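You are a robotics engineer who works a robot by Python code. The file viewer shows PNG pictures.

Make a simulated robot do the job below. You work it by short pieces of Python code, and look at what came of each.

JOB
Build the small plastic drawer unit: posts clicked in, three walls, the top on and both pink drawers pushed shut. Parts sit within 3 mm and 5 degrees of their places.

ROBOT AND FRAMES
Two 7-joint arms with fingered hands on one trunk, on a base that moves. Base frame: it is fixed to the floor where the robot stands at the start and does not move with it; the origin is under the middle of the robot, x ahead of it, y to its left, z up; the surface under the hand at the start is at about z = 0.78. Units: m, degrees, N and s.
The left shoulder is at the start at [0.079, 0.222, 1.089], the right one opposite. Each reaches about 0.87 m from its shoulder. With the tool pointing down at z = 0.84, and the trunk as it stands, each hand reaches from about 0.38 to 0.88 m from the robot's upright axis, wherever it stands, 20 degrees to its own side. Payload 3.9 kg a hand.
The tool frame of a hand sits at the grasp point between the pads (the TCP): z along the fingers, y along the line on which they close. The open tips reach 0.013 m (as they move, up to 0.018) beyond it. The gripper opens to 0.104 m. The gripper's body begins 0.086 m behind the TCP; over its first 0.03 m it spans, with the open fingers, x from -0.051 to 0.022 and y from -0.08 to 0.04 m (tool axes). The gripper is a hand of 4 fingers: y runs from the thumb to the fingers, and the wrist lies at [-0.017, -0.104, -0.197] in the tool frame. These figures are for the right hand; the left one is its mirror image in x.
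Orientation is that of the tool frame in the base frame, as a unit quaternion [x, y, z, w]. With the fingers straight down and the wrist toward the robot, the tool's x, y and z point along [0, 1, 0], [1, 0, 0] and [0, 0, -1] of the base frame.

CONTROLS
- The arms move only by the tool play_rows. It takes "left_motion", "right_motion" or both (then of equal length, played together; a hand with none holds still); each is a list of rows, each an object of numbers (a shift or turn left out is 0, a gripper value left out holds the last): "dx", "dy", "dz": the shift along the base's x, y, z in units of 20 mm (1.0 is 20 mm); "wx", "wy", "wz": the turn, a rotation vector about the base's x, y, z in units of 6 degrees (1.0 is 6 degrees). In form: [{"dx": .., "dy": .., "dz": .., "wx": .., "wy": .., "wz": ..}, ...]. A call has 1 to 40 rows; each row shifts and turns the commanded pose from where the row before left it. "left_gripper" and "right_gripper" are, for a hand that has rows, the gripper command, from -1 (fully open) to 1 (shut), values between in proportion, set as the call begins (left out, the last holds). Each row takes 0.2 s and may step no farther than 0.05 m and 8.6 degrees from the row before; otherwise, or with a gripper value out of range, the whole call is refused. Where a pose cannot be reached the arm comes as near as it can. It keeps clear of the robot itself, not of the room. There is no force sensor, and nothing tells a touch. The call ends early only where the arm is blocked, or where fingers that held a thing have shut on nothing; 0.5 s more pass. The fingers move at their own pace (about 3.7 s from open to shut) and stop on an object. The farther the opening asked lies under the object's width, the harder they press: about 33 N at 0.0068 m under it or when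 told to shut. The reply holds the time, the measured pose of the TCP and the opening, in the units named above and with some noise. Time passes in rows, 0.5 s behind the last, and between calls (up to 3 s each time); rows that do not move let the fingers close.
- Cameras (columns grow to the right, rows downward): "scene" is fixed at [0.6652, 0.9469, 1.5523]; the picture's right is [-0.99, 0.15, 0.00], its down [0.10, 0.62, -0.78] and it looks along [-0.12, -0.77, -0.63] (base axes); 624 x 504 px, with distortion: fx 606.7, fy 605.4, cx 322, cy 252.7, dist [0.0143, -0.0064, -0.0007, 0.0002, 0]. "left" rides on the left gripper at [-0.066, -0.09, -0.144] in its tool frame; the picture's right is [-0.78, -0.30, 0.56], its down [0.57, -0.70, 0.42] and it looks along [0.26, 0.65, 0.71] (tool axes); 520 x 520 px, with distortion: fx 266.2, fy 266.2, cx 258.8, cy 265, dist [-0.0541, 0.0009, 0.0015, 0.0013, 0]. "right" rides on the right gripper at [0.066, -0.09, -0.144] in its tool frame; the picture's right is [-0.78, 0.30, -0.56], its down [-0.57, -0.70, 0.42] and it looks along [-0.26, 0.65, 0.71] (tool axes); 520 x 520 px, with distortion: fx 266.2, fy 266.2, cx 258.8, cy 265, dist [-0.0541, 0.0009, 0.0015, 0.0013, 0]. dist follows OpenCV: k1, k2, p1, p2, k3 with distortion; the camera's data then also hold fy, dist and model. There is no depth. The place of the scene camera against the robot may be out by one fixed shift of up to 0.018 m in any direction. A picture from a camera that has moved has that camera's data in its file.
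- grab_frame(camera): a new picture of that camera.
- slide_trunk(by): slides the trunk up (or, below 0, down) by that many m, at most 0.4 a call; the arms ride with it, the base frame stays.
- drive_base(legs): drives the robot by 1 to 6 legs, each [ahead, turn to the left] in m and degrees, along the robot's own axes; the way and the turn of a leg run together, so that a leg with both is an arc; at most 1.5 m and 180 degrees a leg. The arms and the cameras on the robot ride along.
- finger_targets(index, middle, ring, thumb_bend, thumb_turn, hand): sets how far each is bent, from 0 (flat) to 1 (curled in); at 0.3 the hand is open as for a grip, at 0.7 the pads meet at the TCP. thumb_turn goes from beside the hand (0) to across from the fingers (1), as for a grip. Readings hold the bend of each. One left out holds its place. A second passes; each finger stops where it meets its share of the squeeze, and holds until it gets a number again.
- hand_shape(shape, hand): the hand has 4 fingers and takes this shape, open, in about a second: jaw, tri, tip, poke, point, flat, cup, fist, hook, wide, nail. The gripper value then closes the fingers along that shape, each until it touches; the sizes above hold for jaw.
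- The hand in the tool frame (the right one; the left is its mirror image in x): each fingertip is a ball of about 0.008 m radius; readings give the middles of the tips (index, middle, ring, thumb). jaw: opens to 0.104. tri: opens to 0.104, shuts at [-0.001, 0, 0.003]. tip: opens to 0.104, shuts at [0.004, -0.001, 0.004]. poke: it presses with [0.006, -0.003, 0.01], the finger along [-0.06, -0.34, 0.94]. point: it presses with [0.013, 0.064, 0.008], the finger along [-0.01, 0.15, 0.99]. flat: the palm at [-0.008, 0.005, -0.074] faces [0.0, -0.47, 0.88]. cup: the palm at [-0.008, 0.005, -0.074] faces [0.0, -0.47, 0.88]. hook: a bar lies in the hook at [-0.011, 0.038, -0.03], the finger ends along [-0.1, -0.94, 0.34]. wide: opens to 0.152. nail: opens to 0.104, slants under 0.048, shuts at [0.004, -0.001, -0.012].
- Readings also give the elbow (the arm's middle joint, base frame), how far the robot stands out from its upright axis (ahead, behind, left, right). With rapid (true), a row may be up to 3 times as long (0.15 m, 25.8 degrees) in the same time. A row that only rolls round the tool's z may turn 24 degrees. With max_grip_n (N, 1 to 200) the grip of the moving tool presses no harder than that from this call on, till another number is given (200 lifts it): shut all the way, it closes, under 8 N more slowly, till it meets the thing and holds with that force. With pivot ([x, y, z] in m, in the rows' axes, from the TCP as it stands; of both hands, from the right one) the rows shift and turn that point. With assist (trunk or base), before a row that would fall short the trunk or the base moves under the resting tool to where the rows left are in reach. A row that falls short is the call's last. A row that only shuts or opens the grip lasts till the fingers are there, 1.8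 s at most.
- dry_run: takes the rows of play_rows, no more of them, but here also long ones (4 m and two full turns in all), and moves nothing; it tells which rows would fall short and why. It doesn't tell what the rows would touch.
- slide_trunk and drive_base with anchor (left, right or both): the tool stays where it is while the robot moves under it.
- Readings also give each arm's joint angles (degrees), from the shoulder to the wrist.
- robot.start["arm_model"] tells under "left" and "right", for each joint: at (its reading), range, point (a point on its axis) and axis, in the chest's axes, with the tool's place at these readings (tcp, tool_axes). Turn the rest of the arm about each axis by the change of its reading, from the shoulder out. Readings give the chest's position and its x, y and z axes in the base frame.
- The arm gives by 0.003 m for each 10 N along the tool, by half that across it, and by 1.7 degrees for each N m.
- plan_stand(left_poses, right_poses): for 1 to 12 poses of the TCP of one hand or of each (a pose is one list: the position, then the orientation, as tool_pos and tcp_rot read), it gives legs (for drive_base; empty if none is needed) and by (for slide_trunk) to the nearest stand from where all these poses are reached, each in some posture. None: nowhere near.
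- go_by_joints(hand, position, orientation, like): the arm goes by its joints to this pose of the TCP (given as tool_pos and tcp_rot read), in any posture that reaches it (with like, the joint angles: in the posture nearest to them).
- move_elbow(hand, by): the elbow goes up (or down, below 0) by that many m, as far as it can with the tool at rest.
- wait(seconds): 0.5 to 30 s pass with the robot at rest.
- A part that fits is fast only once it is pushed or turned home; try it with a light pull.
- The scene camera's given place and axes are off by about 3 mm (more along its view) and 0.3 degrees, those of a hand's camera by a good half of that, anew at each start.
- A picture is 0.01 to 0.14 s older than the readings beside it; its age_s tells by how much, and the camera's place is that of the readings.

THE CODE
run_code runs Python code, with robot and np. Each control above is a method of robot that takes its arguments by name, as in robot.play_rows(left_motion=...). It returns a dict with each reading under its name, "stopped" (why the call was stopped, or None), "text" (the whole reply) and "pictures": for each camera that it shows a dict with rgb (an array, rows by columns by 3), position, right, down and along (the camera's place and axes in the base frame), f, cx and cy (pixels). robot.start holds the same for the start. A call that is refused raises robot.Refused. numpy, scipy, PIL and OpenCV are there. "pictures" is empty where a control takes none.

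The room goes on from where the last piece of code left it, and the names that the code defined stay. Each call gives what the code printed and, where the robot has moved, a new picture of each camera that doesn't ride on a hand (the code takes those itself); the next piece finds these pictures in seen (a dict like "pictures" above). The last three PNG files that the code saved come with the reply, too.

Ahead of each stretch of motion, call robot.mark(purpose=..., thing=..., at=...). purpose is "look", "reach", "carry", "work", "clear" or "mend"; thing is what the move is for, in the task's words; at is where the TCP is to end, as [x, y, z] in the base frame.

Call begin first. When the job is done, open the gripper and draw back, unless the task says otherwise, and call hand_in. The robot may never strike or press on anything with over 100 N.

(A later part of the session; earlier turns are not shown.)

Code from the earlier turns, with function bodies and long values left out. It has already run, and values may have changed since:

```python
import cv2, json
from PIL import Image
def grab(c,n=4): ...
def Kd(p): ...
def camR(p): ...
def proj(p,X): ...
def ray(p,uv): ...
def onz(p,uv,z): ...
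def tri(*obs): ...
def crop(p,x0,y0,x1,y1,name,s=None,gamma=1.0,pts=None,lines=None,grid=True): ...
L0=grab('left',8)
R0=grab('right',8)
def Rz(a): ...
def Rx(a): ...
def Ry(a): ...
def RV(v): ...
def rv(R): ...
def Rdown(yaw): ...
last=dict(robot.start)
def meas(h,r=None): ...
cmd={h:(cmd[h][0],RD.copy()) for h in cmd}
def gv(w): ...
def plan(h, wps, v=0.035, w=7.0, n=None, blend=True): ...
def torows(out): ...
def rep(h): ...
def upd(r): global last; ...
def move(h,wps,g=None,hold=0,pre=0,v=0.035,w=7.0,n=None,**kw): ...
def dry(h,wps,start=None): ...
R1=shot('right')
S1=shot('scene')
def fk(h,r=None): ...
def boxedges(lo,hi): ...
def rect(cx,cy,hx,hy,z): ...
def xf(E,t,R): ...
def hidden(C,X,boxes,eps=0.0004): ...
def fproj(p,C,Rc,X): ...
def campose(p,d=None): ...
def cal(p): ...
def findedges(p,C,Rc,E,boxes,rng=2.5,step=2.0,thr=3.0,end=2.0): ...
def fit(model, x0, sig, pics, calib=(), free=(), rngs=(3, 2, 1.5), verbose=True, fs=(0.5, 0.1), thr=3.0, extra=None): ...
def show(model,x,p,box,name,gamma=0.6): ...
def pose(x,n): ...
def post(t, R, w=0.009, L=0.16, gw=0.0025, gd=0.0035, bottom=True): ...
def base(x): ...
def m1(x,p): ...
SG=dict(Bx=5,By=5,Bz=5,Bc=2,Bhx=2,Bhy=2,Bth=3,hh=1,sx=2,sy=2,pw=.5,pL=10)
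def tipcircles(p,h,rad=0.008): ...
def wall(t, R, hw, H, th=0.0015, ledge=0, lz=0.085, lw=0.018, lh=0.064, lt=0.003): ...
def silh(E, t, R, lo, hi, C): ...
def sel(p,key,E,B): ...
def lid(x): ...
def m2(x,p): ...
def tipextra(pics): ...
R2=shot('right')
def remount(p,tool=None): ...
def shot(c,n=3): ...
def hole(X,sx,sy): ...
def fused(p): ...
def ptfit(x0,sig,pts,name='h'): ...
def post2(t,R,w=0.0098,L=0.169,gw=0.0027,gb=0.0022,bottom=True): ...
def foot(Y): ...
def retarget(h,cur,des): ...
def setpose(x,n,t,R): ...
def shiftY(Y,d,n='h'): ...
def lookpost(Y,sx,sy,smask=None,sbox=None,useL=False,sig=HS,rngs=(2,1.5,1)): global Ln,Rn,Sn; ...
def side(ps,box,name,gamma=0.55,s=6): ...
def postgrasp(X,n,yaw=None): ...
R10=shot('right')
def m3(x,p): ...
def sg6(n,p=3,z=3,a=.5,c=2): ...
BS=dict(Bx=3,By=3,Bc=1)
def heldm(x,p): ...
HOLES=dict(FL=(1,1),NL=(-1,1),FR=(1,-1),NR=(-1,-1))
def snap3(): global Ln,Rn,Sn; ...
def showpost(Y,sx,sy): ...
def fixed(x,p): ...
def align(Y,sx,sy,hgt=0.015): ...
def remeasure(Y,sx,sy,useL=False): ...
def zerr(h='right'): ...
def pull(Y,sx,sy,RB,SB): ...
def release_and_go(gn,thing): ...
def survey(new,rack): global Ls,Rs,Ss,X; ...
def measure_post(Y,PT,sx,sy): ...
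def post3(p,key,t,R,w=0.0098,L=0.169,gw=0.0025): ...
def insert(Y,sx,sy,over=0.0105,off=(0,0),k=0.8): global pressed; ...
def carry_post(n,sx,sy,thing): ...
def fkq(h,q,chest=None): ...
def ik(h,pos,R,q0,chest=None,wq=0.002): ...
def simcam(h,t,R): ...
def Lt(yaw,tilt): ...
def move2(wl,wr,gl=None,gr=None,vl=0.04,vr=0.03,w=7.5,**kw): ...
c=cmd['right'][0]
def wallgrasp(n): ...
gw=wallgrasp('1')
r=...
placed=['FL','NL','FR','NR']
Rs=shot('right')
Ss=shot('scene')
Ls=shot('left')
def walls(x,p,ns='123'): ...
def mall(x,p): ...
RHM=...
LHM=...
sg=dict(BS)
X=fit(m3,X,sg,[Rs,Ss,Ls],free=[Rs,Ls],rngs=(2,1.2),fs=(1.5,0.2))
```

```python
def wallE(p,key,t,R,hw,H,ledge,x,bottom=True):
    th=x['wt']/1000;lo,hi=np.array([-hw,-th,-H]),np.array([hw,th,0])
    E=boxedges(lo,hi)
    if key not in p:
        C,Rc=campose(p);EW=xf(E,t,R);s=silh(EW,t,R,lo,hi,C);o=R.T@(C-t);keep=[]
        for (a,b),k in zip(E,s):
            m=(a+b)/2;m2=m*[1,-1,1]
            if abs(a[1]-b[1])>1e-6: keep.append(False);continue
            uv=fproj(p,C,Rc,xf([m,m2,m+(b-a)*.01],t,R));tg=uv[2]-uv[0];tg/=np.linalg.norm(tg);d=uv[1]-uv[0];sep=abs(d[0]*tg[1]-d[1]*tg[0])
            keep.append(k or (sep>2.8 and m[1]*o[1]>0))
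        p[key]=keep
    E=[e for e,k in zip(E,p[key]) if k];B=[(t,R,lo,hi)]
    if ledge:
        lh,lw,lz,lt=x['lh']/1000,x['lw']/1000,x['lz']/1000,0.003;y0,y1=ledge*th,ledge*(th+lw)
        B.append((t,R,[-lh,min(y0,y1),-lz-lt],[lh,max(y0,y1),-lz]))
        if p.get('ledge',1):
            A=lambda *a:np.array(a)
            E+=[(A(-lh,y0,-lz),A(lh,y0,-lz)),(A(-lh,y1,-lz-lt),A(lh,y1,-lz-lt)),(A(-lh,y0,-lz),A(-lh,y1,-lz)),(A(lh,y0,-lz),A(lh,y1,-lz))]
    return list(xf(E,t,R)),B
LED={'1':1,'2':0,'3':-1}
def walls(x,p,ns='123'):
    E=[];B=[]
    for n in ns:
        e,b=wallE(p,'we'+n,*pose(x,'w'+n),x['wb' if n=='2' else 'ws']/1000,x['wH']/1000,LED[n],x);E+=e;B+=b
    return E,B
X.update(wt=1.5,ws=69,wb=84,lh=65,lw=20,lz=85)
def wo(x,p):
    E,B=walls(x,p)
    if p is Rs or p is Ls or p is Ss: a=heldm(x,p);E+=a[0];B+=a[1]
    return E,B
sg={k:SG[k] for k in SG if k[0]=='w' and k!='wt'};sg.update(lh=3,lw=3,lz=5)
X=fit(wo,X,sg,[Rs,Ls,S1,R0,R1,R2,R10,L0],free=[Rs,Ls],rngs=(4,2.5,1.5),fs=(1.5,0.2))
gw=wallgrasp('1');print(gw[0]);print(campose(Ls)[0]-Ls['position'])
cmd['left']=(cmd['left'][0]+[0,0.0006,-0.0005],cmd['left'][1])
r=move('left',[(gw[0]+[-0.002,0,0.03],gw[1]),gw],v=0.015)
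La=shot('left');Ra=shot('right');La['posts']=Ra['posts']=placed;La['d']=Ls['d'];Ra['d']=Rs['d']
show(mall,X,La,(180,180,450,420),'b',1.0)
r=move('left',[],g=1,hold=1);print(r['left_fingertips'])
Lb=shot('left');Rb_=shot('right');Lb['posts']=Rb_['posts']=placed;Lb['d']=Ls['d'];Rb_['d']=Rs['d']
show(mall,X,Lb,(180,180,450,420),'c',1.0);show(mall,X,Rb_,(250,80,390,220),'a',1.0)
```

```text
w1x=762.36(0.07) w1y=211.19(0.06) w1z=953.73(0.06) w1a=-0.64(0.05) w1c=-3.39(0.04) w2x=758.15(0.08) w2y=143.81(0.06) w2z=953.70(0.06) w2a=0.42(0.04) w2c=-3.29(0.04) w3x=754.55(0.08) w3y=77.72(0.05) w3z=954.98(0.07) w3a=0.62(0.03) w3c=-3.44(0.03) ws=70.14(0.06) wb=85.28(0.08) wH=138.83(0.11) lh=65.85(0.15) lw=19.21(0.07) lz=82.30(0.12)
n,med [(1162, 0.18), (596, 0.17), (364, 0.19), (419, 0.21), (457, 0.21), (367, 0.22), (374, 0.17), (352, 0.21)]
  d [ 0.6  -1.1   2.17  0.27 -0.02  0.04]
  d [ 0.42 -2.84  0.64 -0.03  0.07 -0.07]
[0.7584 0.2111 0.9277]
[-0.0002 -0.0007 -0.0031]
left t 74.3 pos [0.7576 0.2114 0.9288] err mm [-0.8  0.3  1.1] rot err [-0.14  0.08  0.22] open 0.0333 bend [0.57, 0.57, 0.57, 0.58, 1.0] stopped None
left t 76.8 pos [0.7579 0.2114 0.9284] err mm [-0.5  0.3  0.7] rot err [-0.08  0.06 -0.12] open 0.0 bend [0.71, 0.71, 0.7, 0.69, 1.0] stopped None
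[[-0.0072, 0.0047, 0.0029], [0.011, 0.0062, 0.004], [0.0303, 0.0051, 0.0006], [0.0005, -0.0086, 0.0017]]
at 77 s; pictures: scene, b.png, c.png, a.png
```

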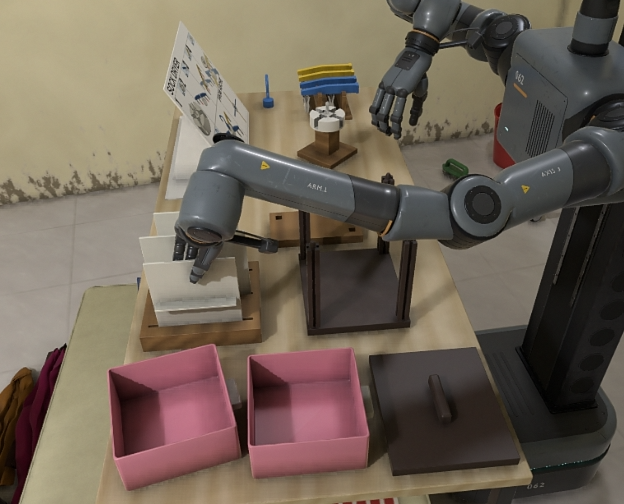

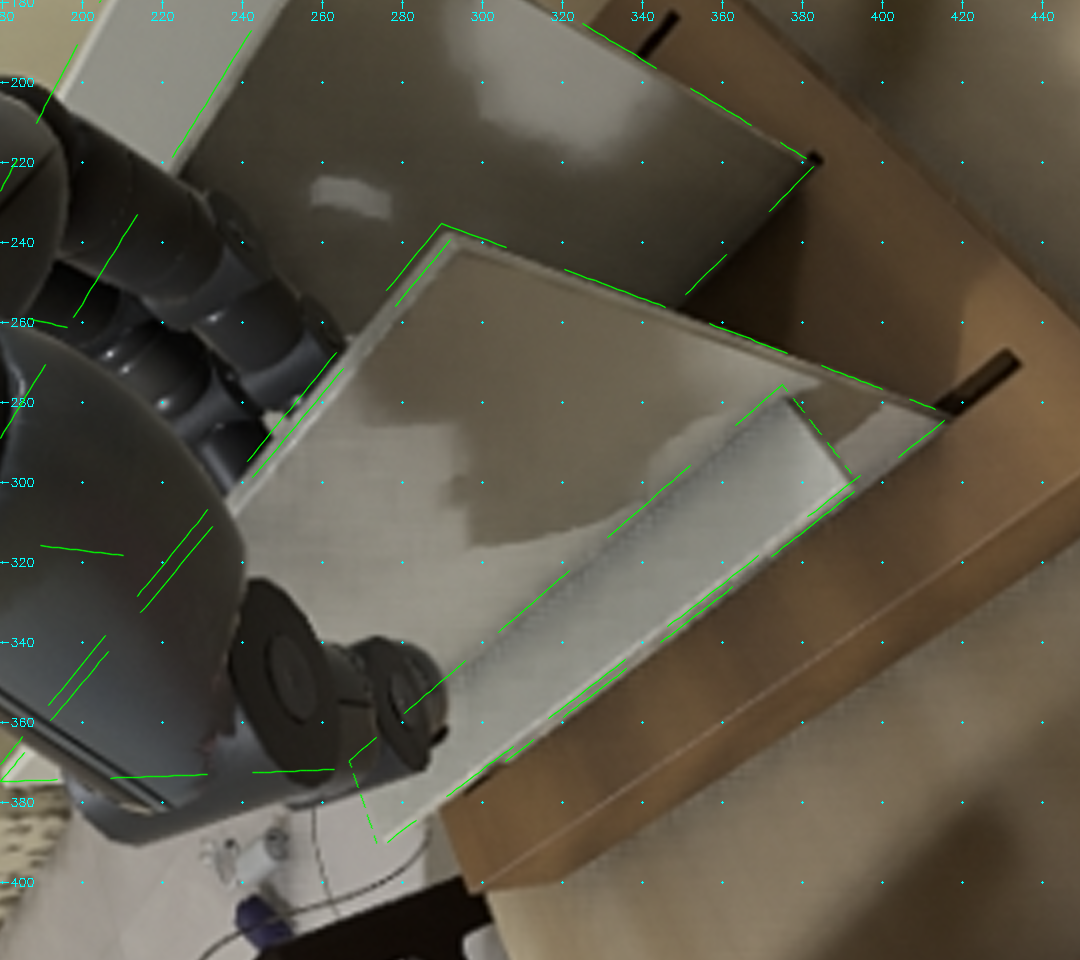

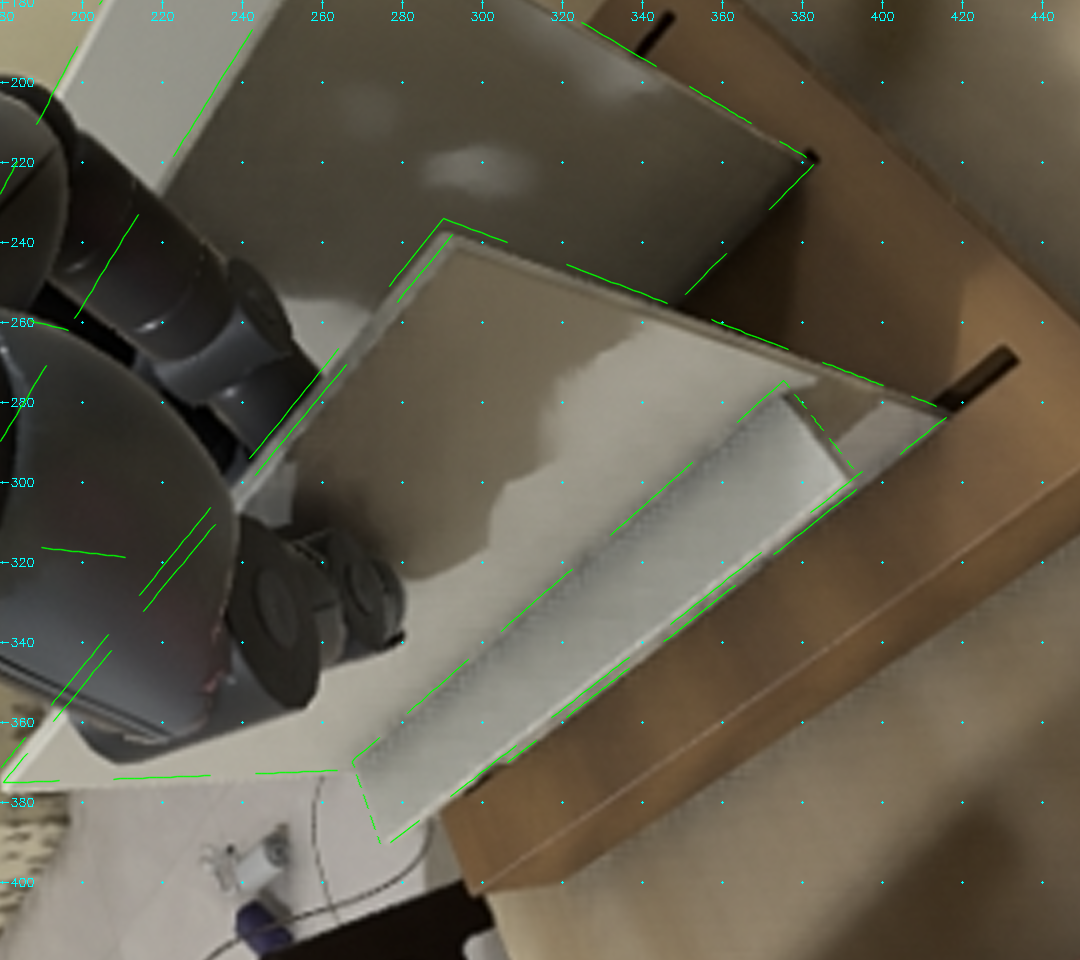

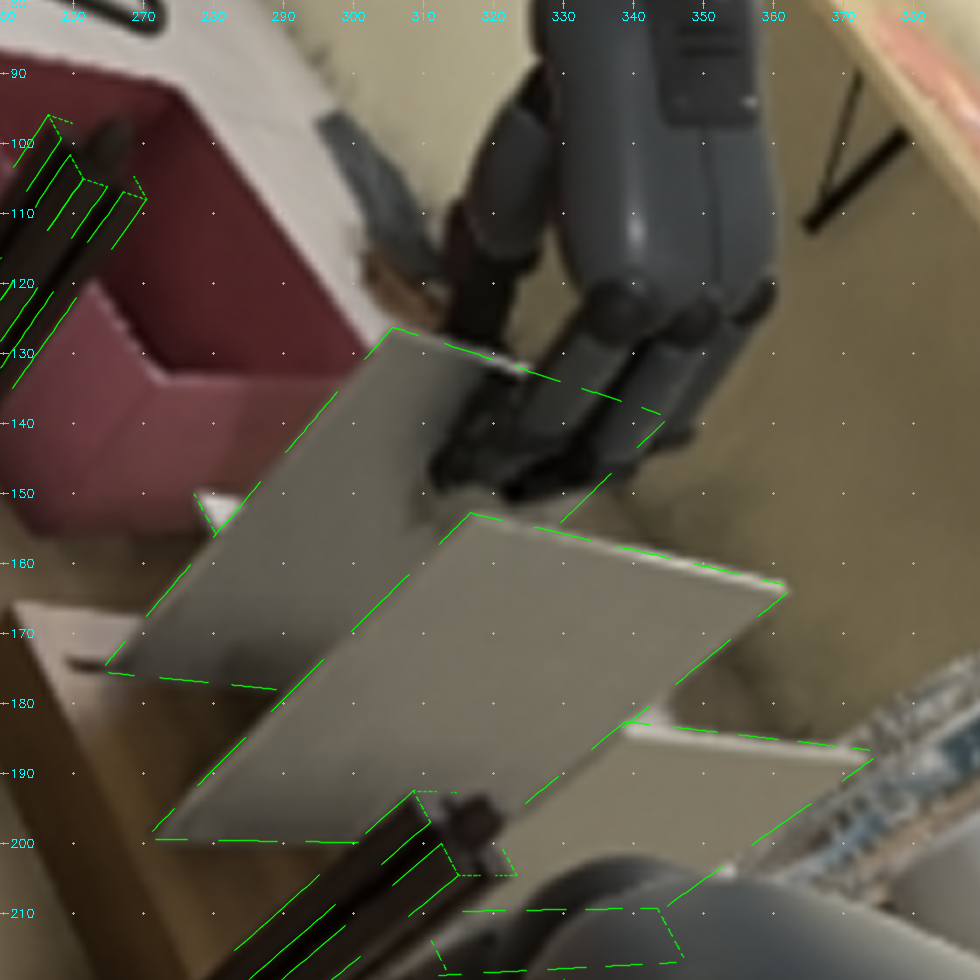

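```python
WH=0.168
def slot(X,n,hgt):
    # pose of wall top centre with bottom hgt above the post shoulders
    t,R=pose(X,'B');o={'1':[0,-X['sy'],0],'3':[0,X['sy'],0],'2':[X['sx'],0,0]}[n]
    return t+R@np.array(o)/1000+[0,0,0.170+hgt+WH],(R@Rz(90) if n=='2' else R)
cur=pose(X,'w1');des=slot(X,'1',0.02);tg=retarget('left',cur,des);c=cmd['left'][0]
wp=[(c+[0,0,0.045],cmd['left'][1]),([0.71,0.209,1.11],cmd['left'][1]),([0.665,0.195,1.148],cmd['left'][1]),(tg[0]+[0.015,0.012,0.015],tg[1]),tg]
print(dry('left',wp))
robot.mark(purpose='carry',thing='first side wall',at=list(tg[0]-[0,0,0.19]))
r=move('left',wp,v=[0.015,0.035,0.035,0.035,0.015]);print(r['left_fingertips'],r['left_elbow'])
Y=dict(X);setpose(Y,'h',*des);Y['hH']=168.
def mh(x,p):
    E,B=heldm(x,p);n=x['hn'];e,b=wallE(p,'weh',*pose(x,'h'),x['wb' if n=='2' else 'ws']/1000,x['hH']/1000,LED[n],x);return E+e,B+b
Y['hn']='1'
LHM2=[[(0,280),(100,225),(175,197),(235,225),(262,275),(245,305),(275,312),(284,335),(262,358),(215,374),(190,362),(150,410),(60,520),(0,520)]]
def snapw():
    global Rn,Sn,Ln
    Rn=shot('right');Sn=shot('scene');Ln=shot('left');Rn['mask']=RHM;Ln['mask']=LHM2;Rn['d']=Rs['d'].copy()
    for p in (Rn,Sn,Ln):p['posts']=placed
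snapw()
show(mh,Y,Rn,(170,0,480,260),'a',0.8);show(mh,Y,Ln,(170,200,480,470),'b',0.8);show(mh,Y,Sn,(270,50,430,270),'c',0.8)
```

```text
every row is in reach
left fingertips at the last pose, as now bent (base frame): [[0.474, 0.044, 1.126], [0.492, 0.042, 1.132], [0.508, 0.041, 1.141], [0.481, 0.058, 1.13]]
left t 80.9 pos [0.4813 0.0479 1.1335] err mm [ 0.3 -0.4  2.4] rot err [-0.25  0.06  0.28] open 0.0 bend [0.7, 0.71, 0.71, 0.69, 1.0] stopped None
[[-0.007, 0.0061, 0.0039], [0.0112, 0.0051, 0.0028], [0.0301, 0.0029, 0.0001], [-0.0016, -0.008, 0.002]] [0.3324, 0.379, 1.0708]
at 81 s; pictures: scene, a.png, b.png, c.png
```

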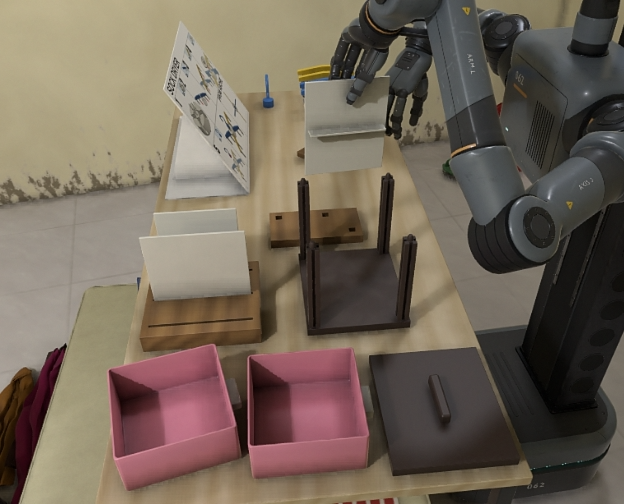

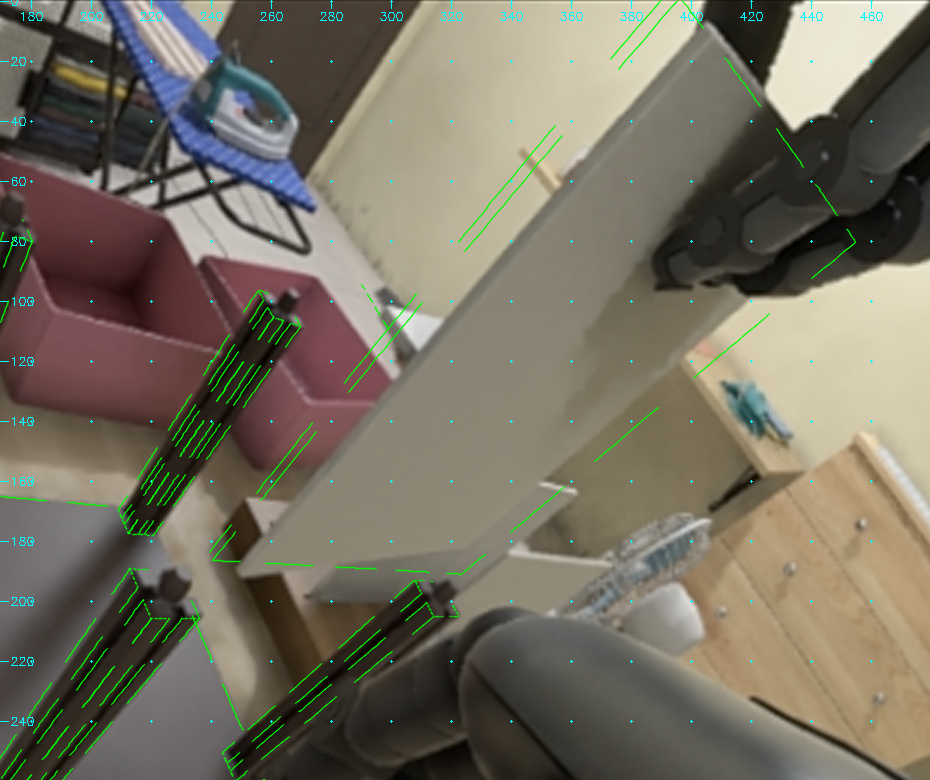

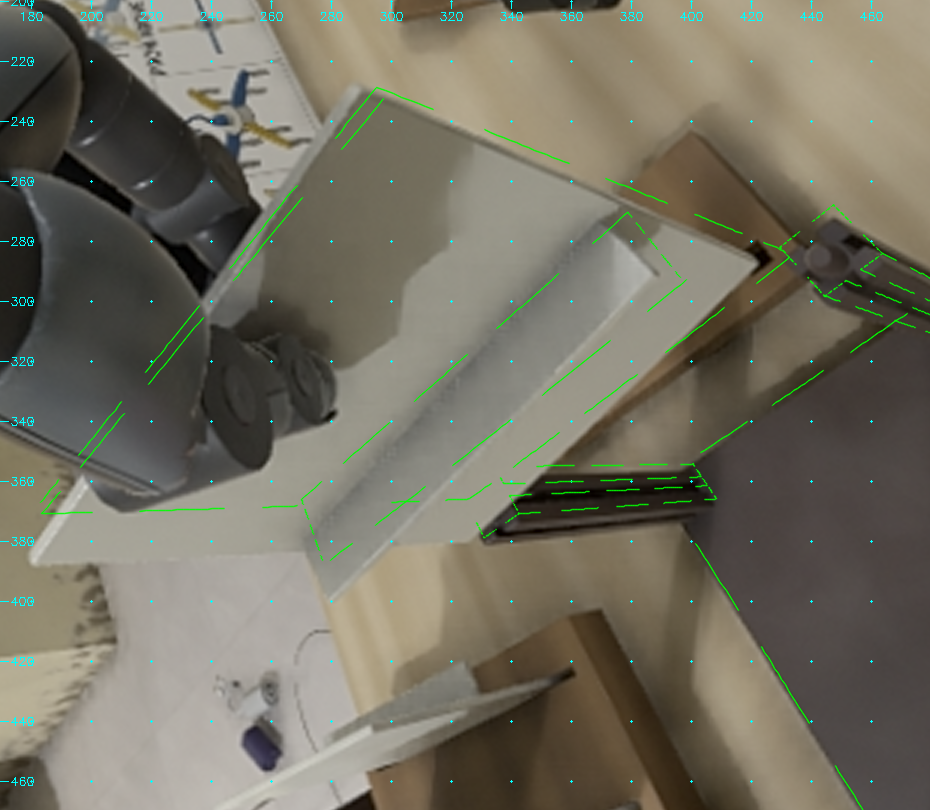

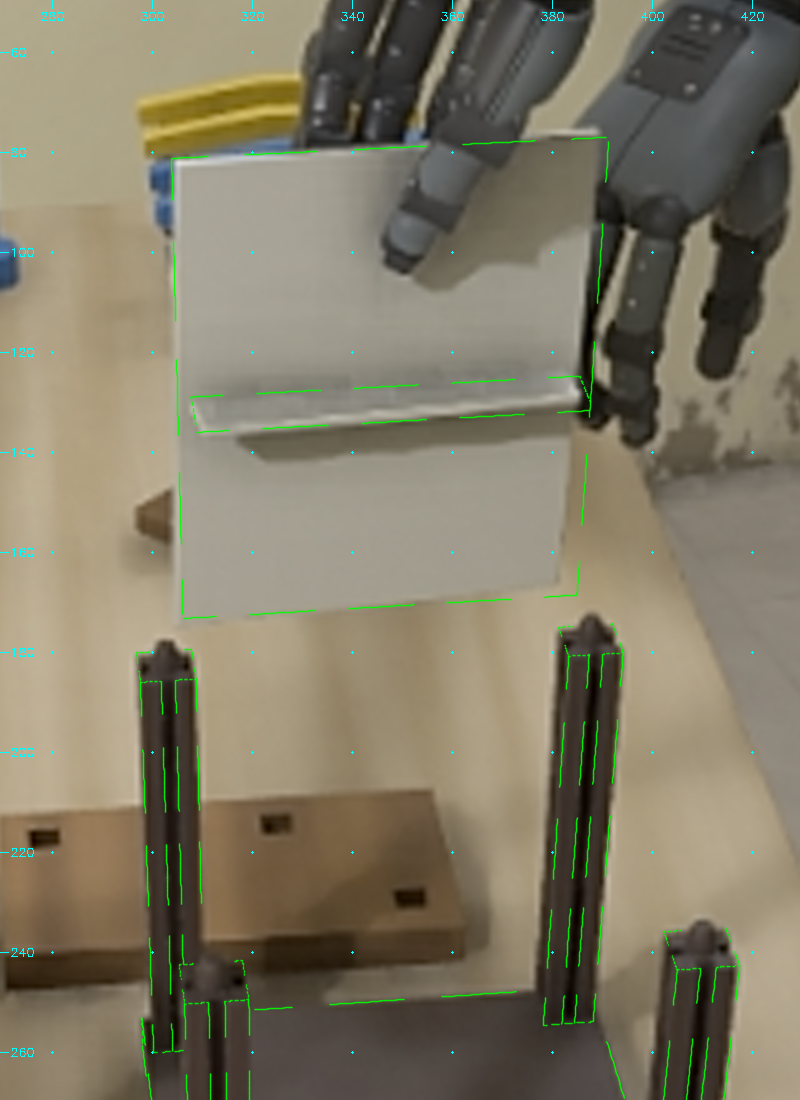

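```python
WS=dict(hx=5,hy=5,hz=4,ha=3,hb=3,hc=6)
def fixedw(x,p):
    E,B=heldm(x,p);n=x['hn'];t,R=pose(x,'h');hw=x['wb' if n=='2' else 'ws']/1000+0.003
    B.append((t,R,[-hw,-0.004,-x['hH']/1000-0.003],[hw,0.004,0]))
    e,b=walls(x,p,x.get('rack',''));return E+e,B+b
hw=0.07;H=0.168;Y['rack']='23'
PT=[(Rn,(-hw,0,-H),(250.5,191.3)),(Rn,(hw,0,-H),(323,182)),(Rn,(-hw,0,0),(406,8)),(Sn,(hw,0,0),(304,81.5)),(Sn,(-hw,0,0),(389.5,75.7)),(Sn,(hw,0,-H),(304.8,174.3)),(Sn,(-hw,0,-H),(381.3,166))]
Y1=ptfit(Y,WS,PT)
fit(fixedw,Y1,{},[Ln],free=[Ln],rngs=(6,4,2,1.2),fs=(2.5,0.25))
PT+=[(Ln,(-hw,0,0),(290,229)),(Ln,(-hw,0,-H),(422,286.3)),(Ln,(hw,0,-H),(327,379)),(Ln,(hw,0,0),(180.5,387))]
Y1=ptfit(Y,WS,PT)
def mh2(x,p):
    E,B=mh(x,p);e,b=walls(x,p,x.get('rack',''));return E+e,B+b
Y1=fit(mh2,Y1,dict(WS,hH=2,ws=1,lh=1,lz=1,lw=1),[Rn,Sn,Ln],free=[Rn,Ln],rngs=(3,2,1.2),fs=(2.5,0.25))
def wcorners(Y):
    n=Y['hn'];t,R=pose(Y,'h');hw=Y['wb' if n=='2' else 'ws']/1000;ts,Rs_=slot(Y,n,0)
    out=[Rs_.T@(t+R@np.array([s*hw,0,-Y['hH']/1000])-ts)-[s*hw,0,-WH] for s in (-1,1)]
    print('bottom corners (along, across, above):',np.round(np.array(out)*1000,1).tolist(),'rot',np.round(rv(Rs_.T@R),2));return np.array(out)
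wcorners(Y1)
show(mh,Y1,Rn,(170,0,480,260),'a',0.8);show(mh,Y1,Ln,(170,200,480,470),'b',0.8);show(mh,Y1,Sn,(270,50,430,270),'c',0.8)
```

```text
{'hx': np.float64(486.05), 'hy': np.float64(47.82), 'hz': np.float64(1159.17), 'ha': np.float64(0.43), 'hb': np.float64(-1.27), 'hc': np.float64(4.33)} [-3.1  0.2  0.1 -0.1 -0.1 -0.1  0.1  0.1 -0.6 -0.9 -0.4 -0.1 -0.3 -0.2]

n,med [(512, 0.26)]
  d [-1.51 -5.39  3.62  0.5  -0.28  0.04]
{'hx': np.float64(485.9), 'hy': np.float64(47.82), 'hz': np.float64(1158.93), 'ha': np.float64(0.51), 'hb': np.float64(-1.3), 'hc': np.float64(4.27)} [-3.4  0.1 -0.1 -0.1 -0.7  0.2  0.2  0.2 -0.5 -0.7 -0.4  0.  -0.3  0.  -0.4 -0.1  0.9 -0.4 -1.1 -0.3 -0.8  0.4]
ws=70.28(0.09) hx=485.72(0.16) hy=48.37(0.18) hz=1158.37(0.14) ha=0.37(0.05) hb=-1.43(0.05) hc=4.19(0.05) lh=64.50(0.14) lw=18.17(0.12) lz=82.77(0.12) hH=168.30(0.18)
n,med [(1229, 0.16), (1144, 0.22), (755, 0.27)]
  d [-2.12  0.91  1.68  0.15 -0.1   0.04]
  d [ 0.81 -4.49  2.    0.33  0.04  0.01]
bottom corners (along, across, above): [[5.4, -7.2, 19.2], [4.2, 10.6, 22.8]] rot [ 0.36 -1.43  7.31]
at 81 s; pictures: a.png, b.png, c.png
```

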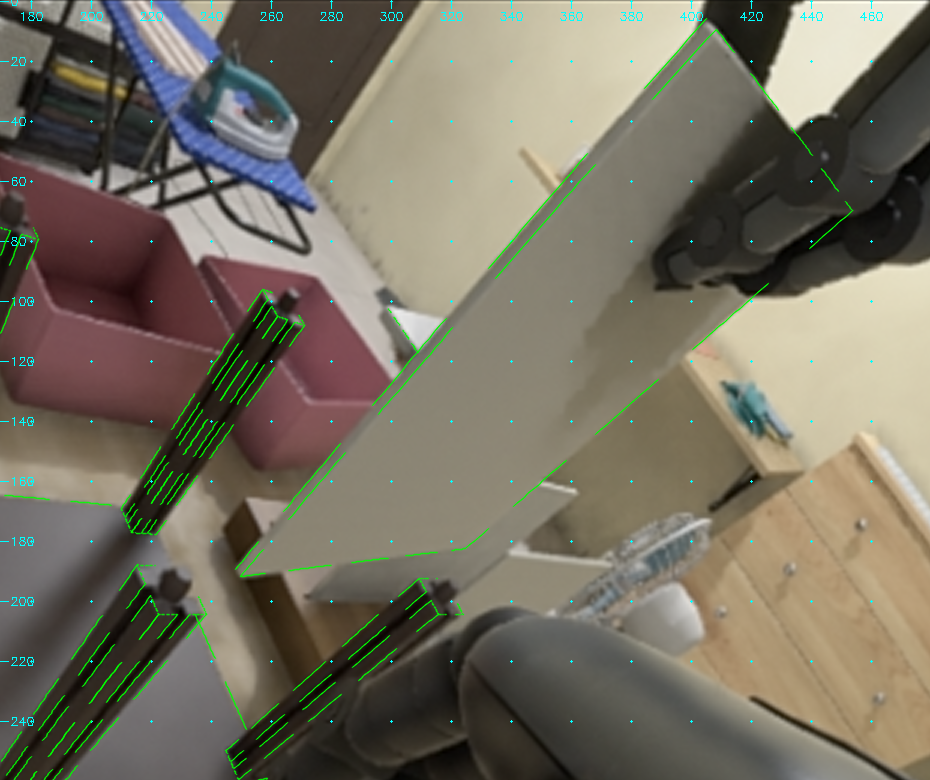

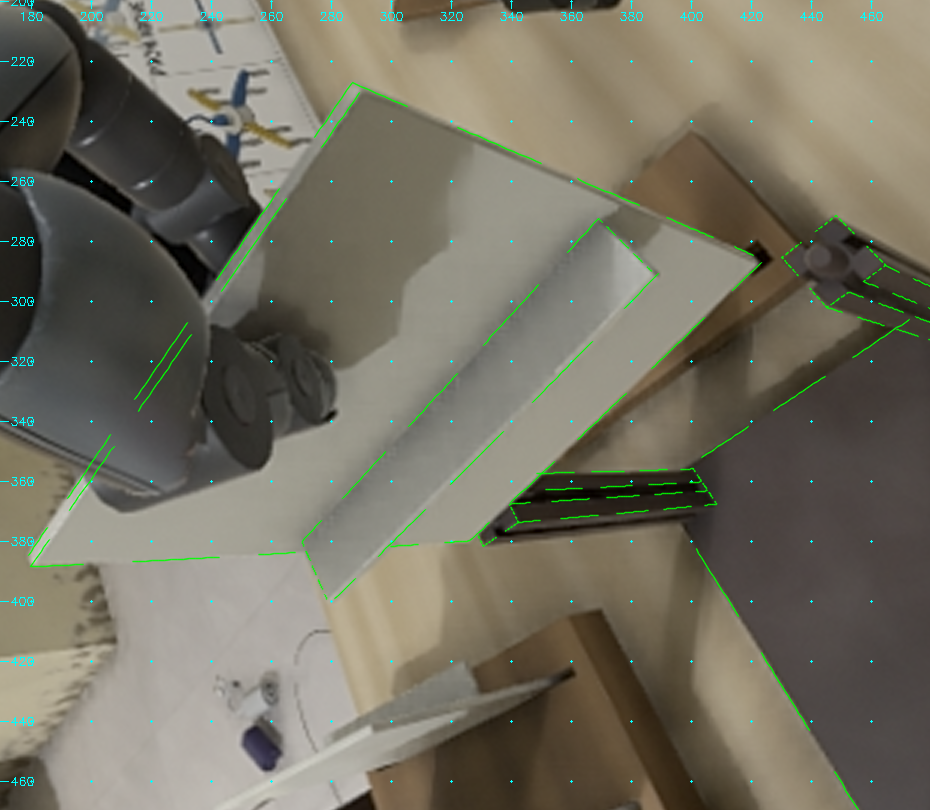

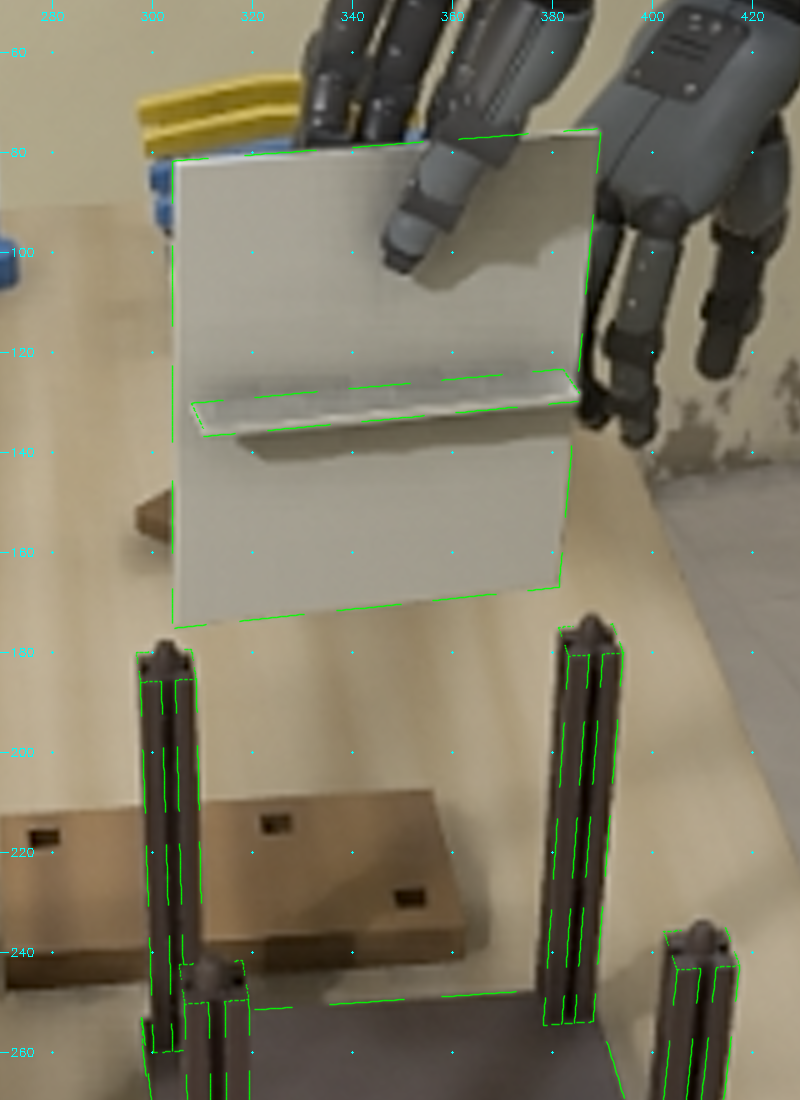

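```python
for k in ['ws','lh','lw','lz']:X[k]=Y1[k]
def showw(Y,z=14):
    n=Y['hn'];ends={'1':['NR','FR'],'3':['NL','FL'],'2':['FR','FL']}[n];rows=[]
    for p in (Rn,Ln,Sn):
        row=[]
        for e in ends:
            P=hole(Y,*HOLES[e])+[0,0,0.172];u,v=np.round(proj(cal(p),P)[0]).astype(int);k=25 if p is not Sn else 15
            for ov in (0,1):
                if ov: show(mh,Y,p,(u-k,v-k,u+k,v+k),'_t',0.7)
                else: crop(p,u-k,v-k,u+k,v+k,'_t',gamma=0.7)
                row.append(cv2.resize(np.array(Image.open('_t.png')),(450,450),interpolation=cv2.INTER_AREA))
        rows.append(np.concatenate(row,1))
    import os;os.remove('_t.png');Image.fromarray(np.concatenate(rows,0)).save('c.png')
def walign(Y,hgt,first=None):
    des=slot(Y,Y['hn'],hgt);tg=retarget('left',pose(Y,'h'),des)
    wp=([(tg[0]+[0,0,first-hgt],tg[1])] if first else [])+[tg]
    r=move('left',wp,w=3,v=0.006);print(r['left_fingertips'])
    Y=dict(Y);setpose(Y,'h',*des);return Y
def wmeasure(Y,rngs=(3,2,1.2)):
    dl=Ln['d'].copy();snapw();Ln['d']=dl
    fit(fixedw,Y,{},[Ln,Rn],free=[Ln,Rn],rngs=(3,1.5),fs=(2.5,0.25))
    Y=fit(mh2,Y,WS,[Rn,Sn,Ln],rngs=rngs)
    wcorners(Y);show(mh,Y,Rn,(120,0,480,290),'a',0.8);show(mh,Y,Ln,(170,200,480,470),'b',0.8);showw(Y);return Y
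Y=walign(Y1,0.005,0.016)
Y=wmeasure(Y)
```

```text
left t 82.5 pos [0.4791 0.049  1.1166] err mm [-0.5  0.6  1.6] rot err [-0.1   0.09 -0.01] open 0.0 bend [0.7, 0.71, 0.71, 0.69, 1.0] stopped None
[[-0.007, 0.0061, 0.0039], [0.0112, 0.0051, 0.0028], [0.0301, 0.0029, 0.0001], [-0.0016, -0.008, 0.002]]

n,med [(638, 0.25), (1059, 0.18)]
  d [ 0.2  -4.31  1.95  0.14  0.03 -0.06]
  d [-1.2  -0.22  0.78  0.3  -0.05  0.09]
hx=485.18(0.08) hy=49.33(0.08) hz=1142.92(0.06) ha=-0.06(0.04) hb=0.01(0.05) hc=-3.41(0.04)
n,med [(1230, 0.18), (1135, 0.23), (826, 0.22)]
bottom corners (along, across, above): [[0.1, 1.5, 5.5], [0.1, 0.8, 5.5]] rot [-0.06  0.   -0.29]
at 83 s; pictures: scene, a.png, b.png, c.png
```

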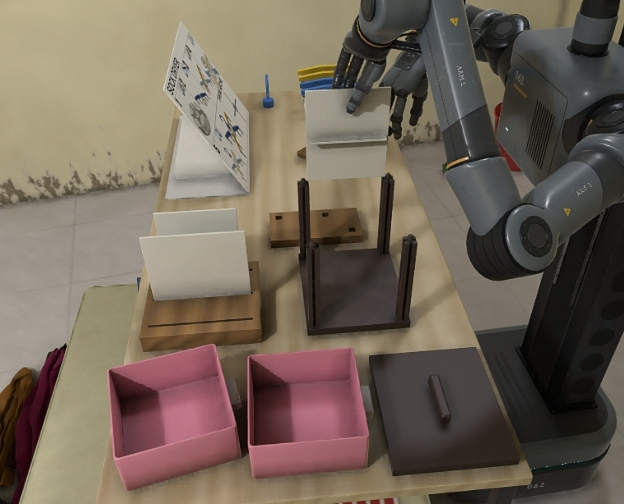

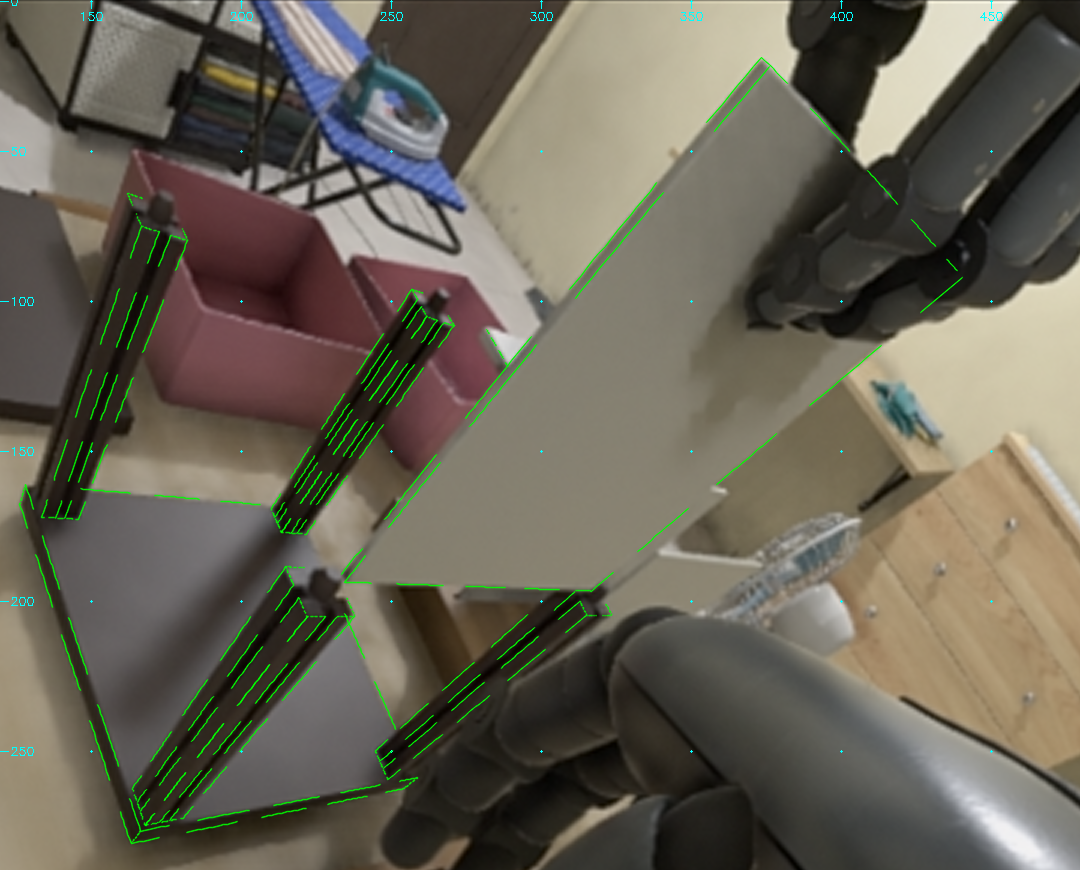

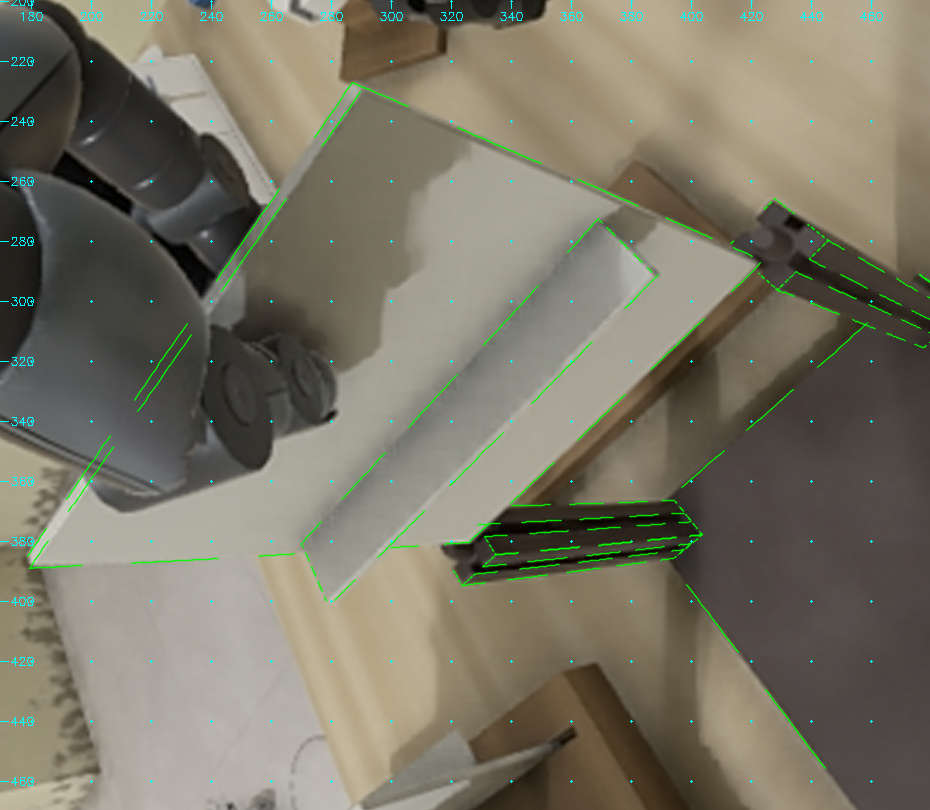

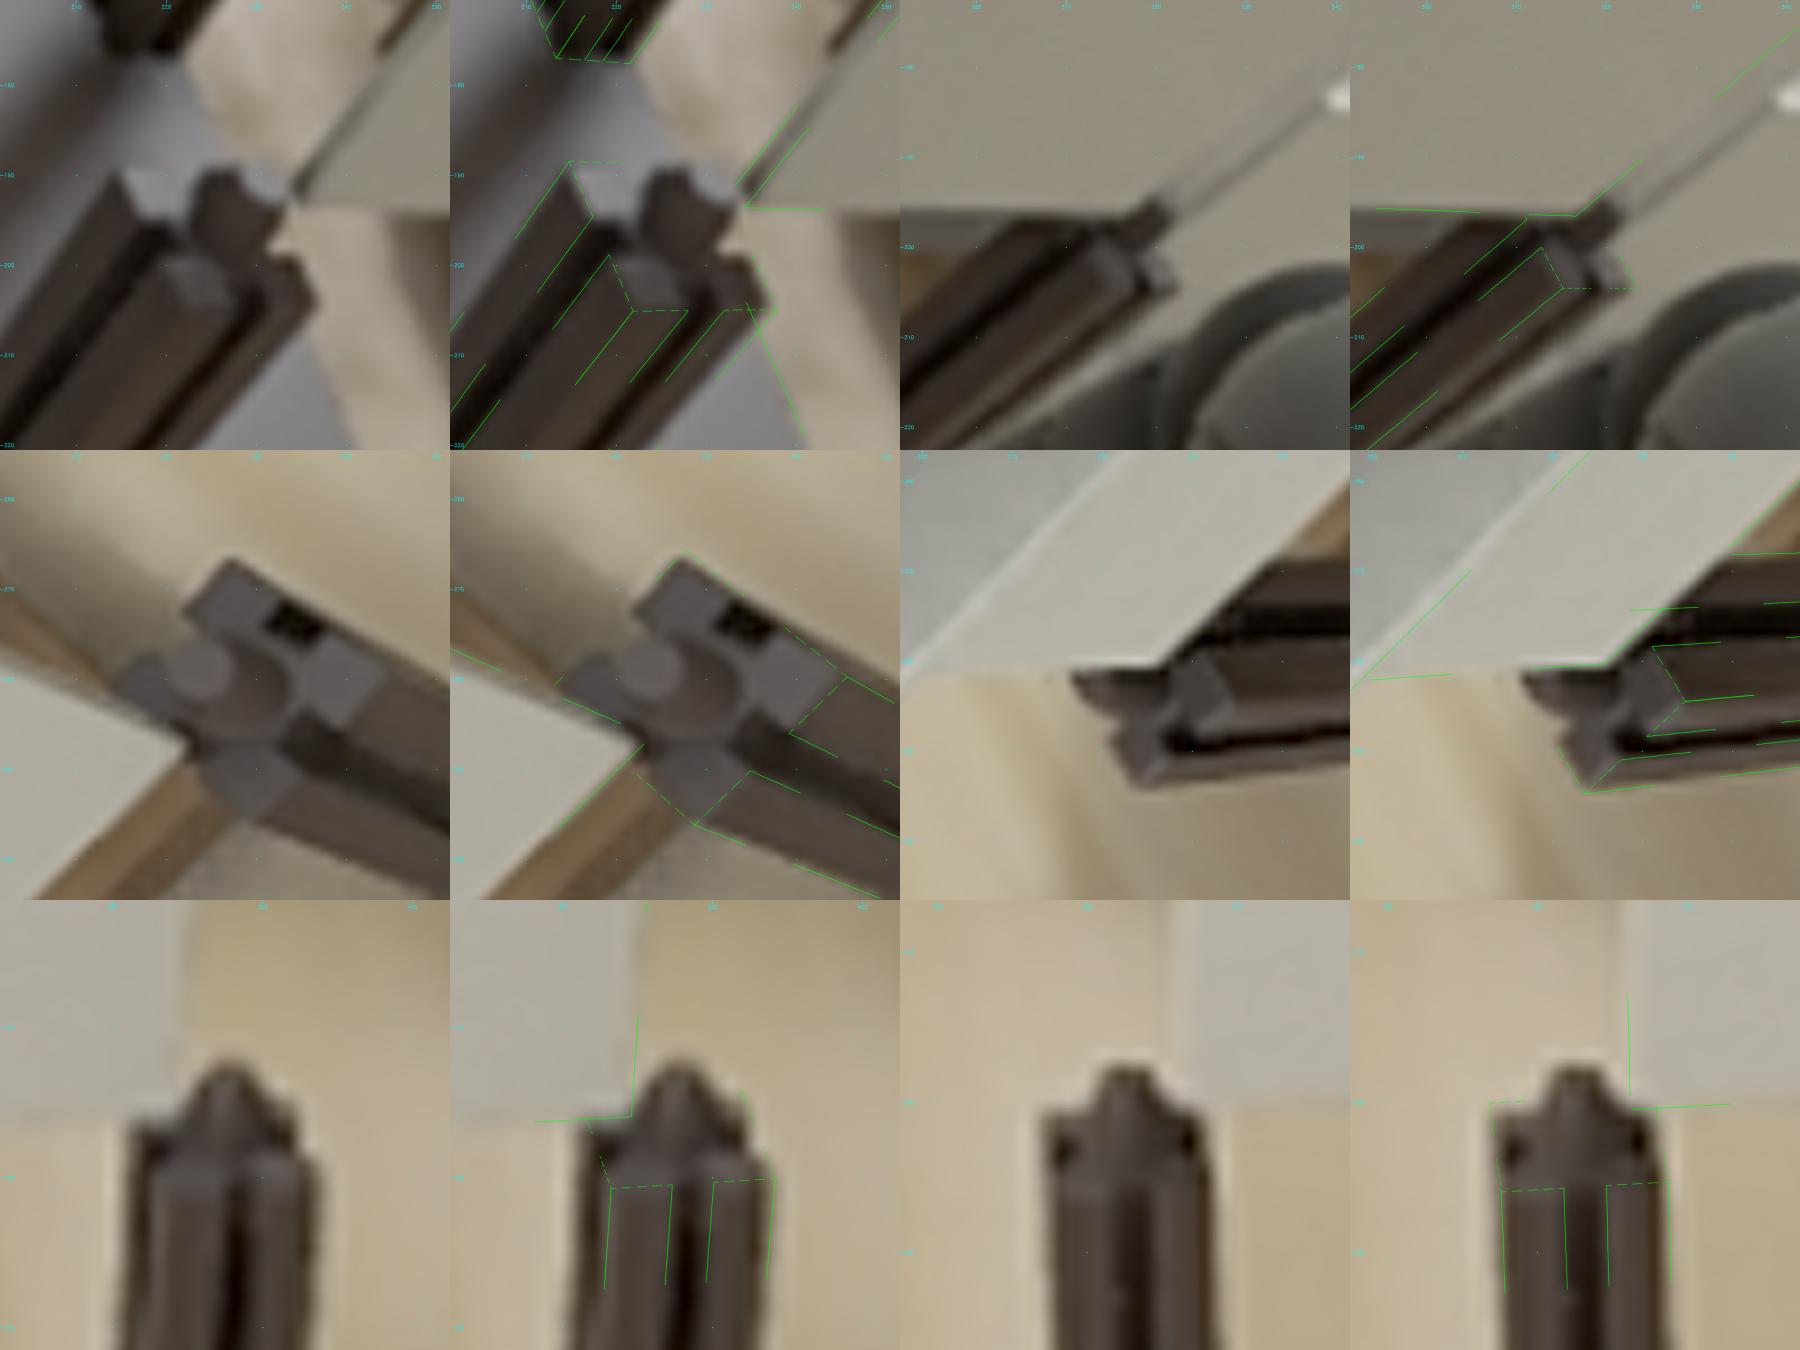

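```python
z0=zerr('left')
des=slot(Y,Y['hn'],-0.004);tg=retarget('left',pose(Y,'h'),des)
r=move('left',[(tg[0]+[0,0,0.0075],tg[1]),tg],v=0.003);print(r['left_fingertips'],'load',zerr('left')-z0)
setpose(Y,'h',*des)
Y=wmeasure(Y,rngs=(4,2,1.2))
```

```text
left t 84.1 pos [0.4779 0.048  1.1061] err mm [-1.6  0.9  1. ] rot err [-0.12  0.1   0.17] open 0.0 bend [0.7, 0.71, 0.71, 0.69, 1.0] stopped None
[[-0.007, 0.0061, 0.0039], [0.011, 0.0054, 0.004], [0.0301, 0.0029, 0.0001], [0.0003, -0.0083, 0.0021]] load -0.3420679274148686

n,med [(481, 0.24), (1033, 0.18)]
  d [ 0.78 -3.06  1.6   0.06  0.15 -0.01]
  d [-1.   -0.37  0.82  0.32 -0.03  0.11]
hx=485.04(0.08) hy=48.29(0.08) hz=1132.54(0.06) ha=0.17(0.04) hb=0.02(0.05) hc=-2.92(0.04)
n,med [(1193, 0.17), (1130, 0.23), (701, 0.2)]
bottom corners (along, across, above): [[-0.1, 0.5, -4.8], [-0.1, 1.0, -4.9]] rot [0.17 0.03 0.2 ]
at 84 s; pictures: scene, a.png, b.png, c.png
```

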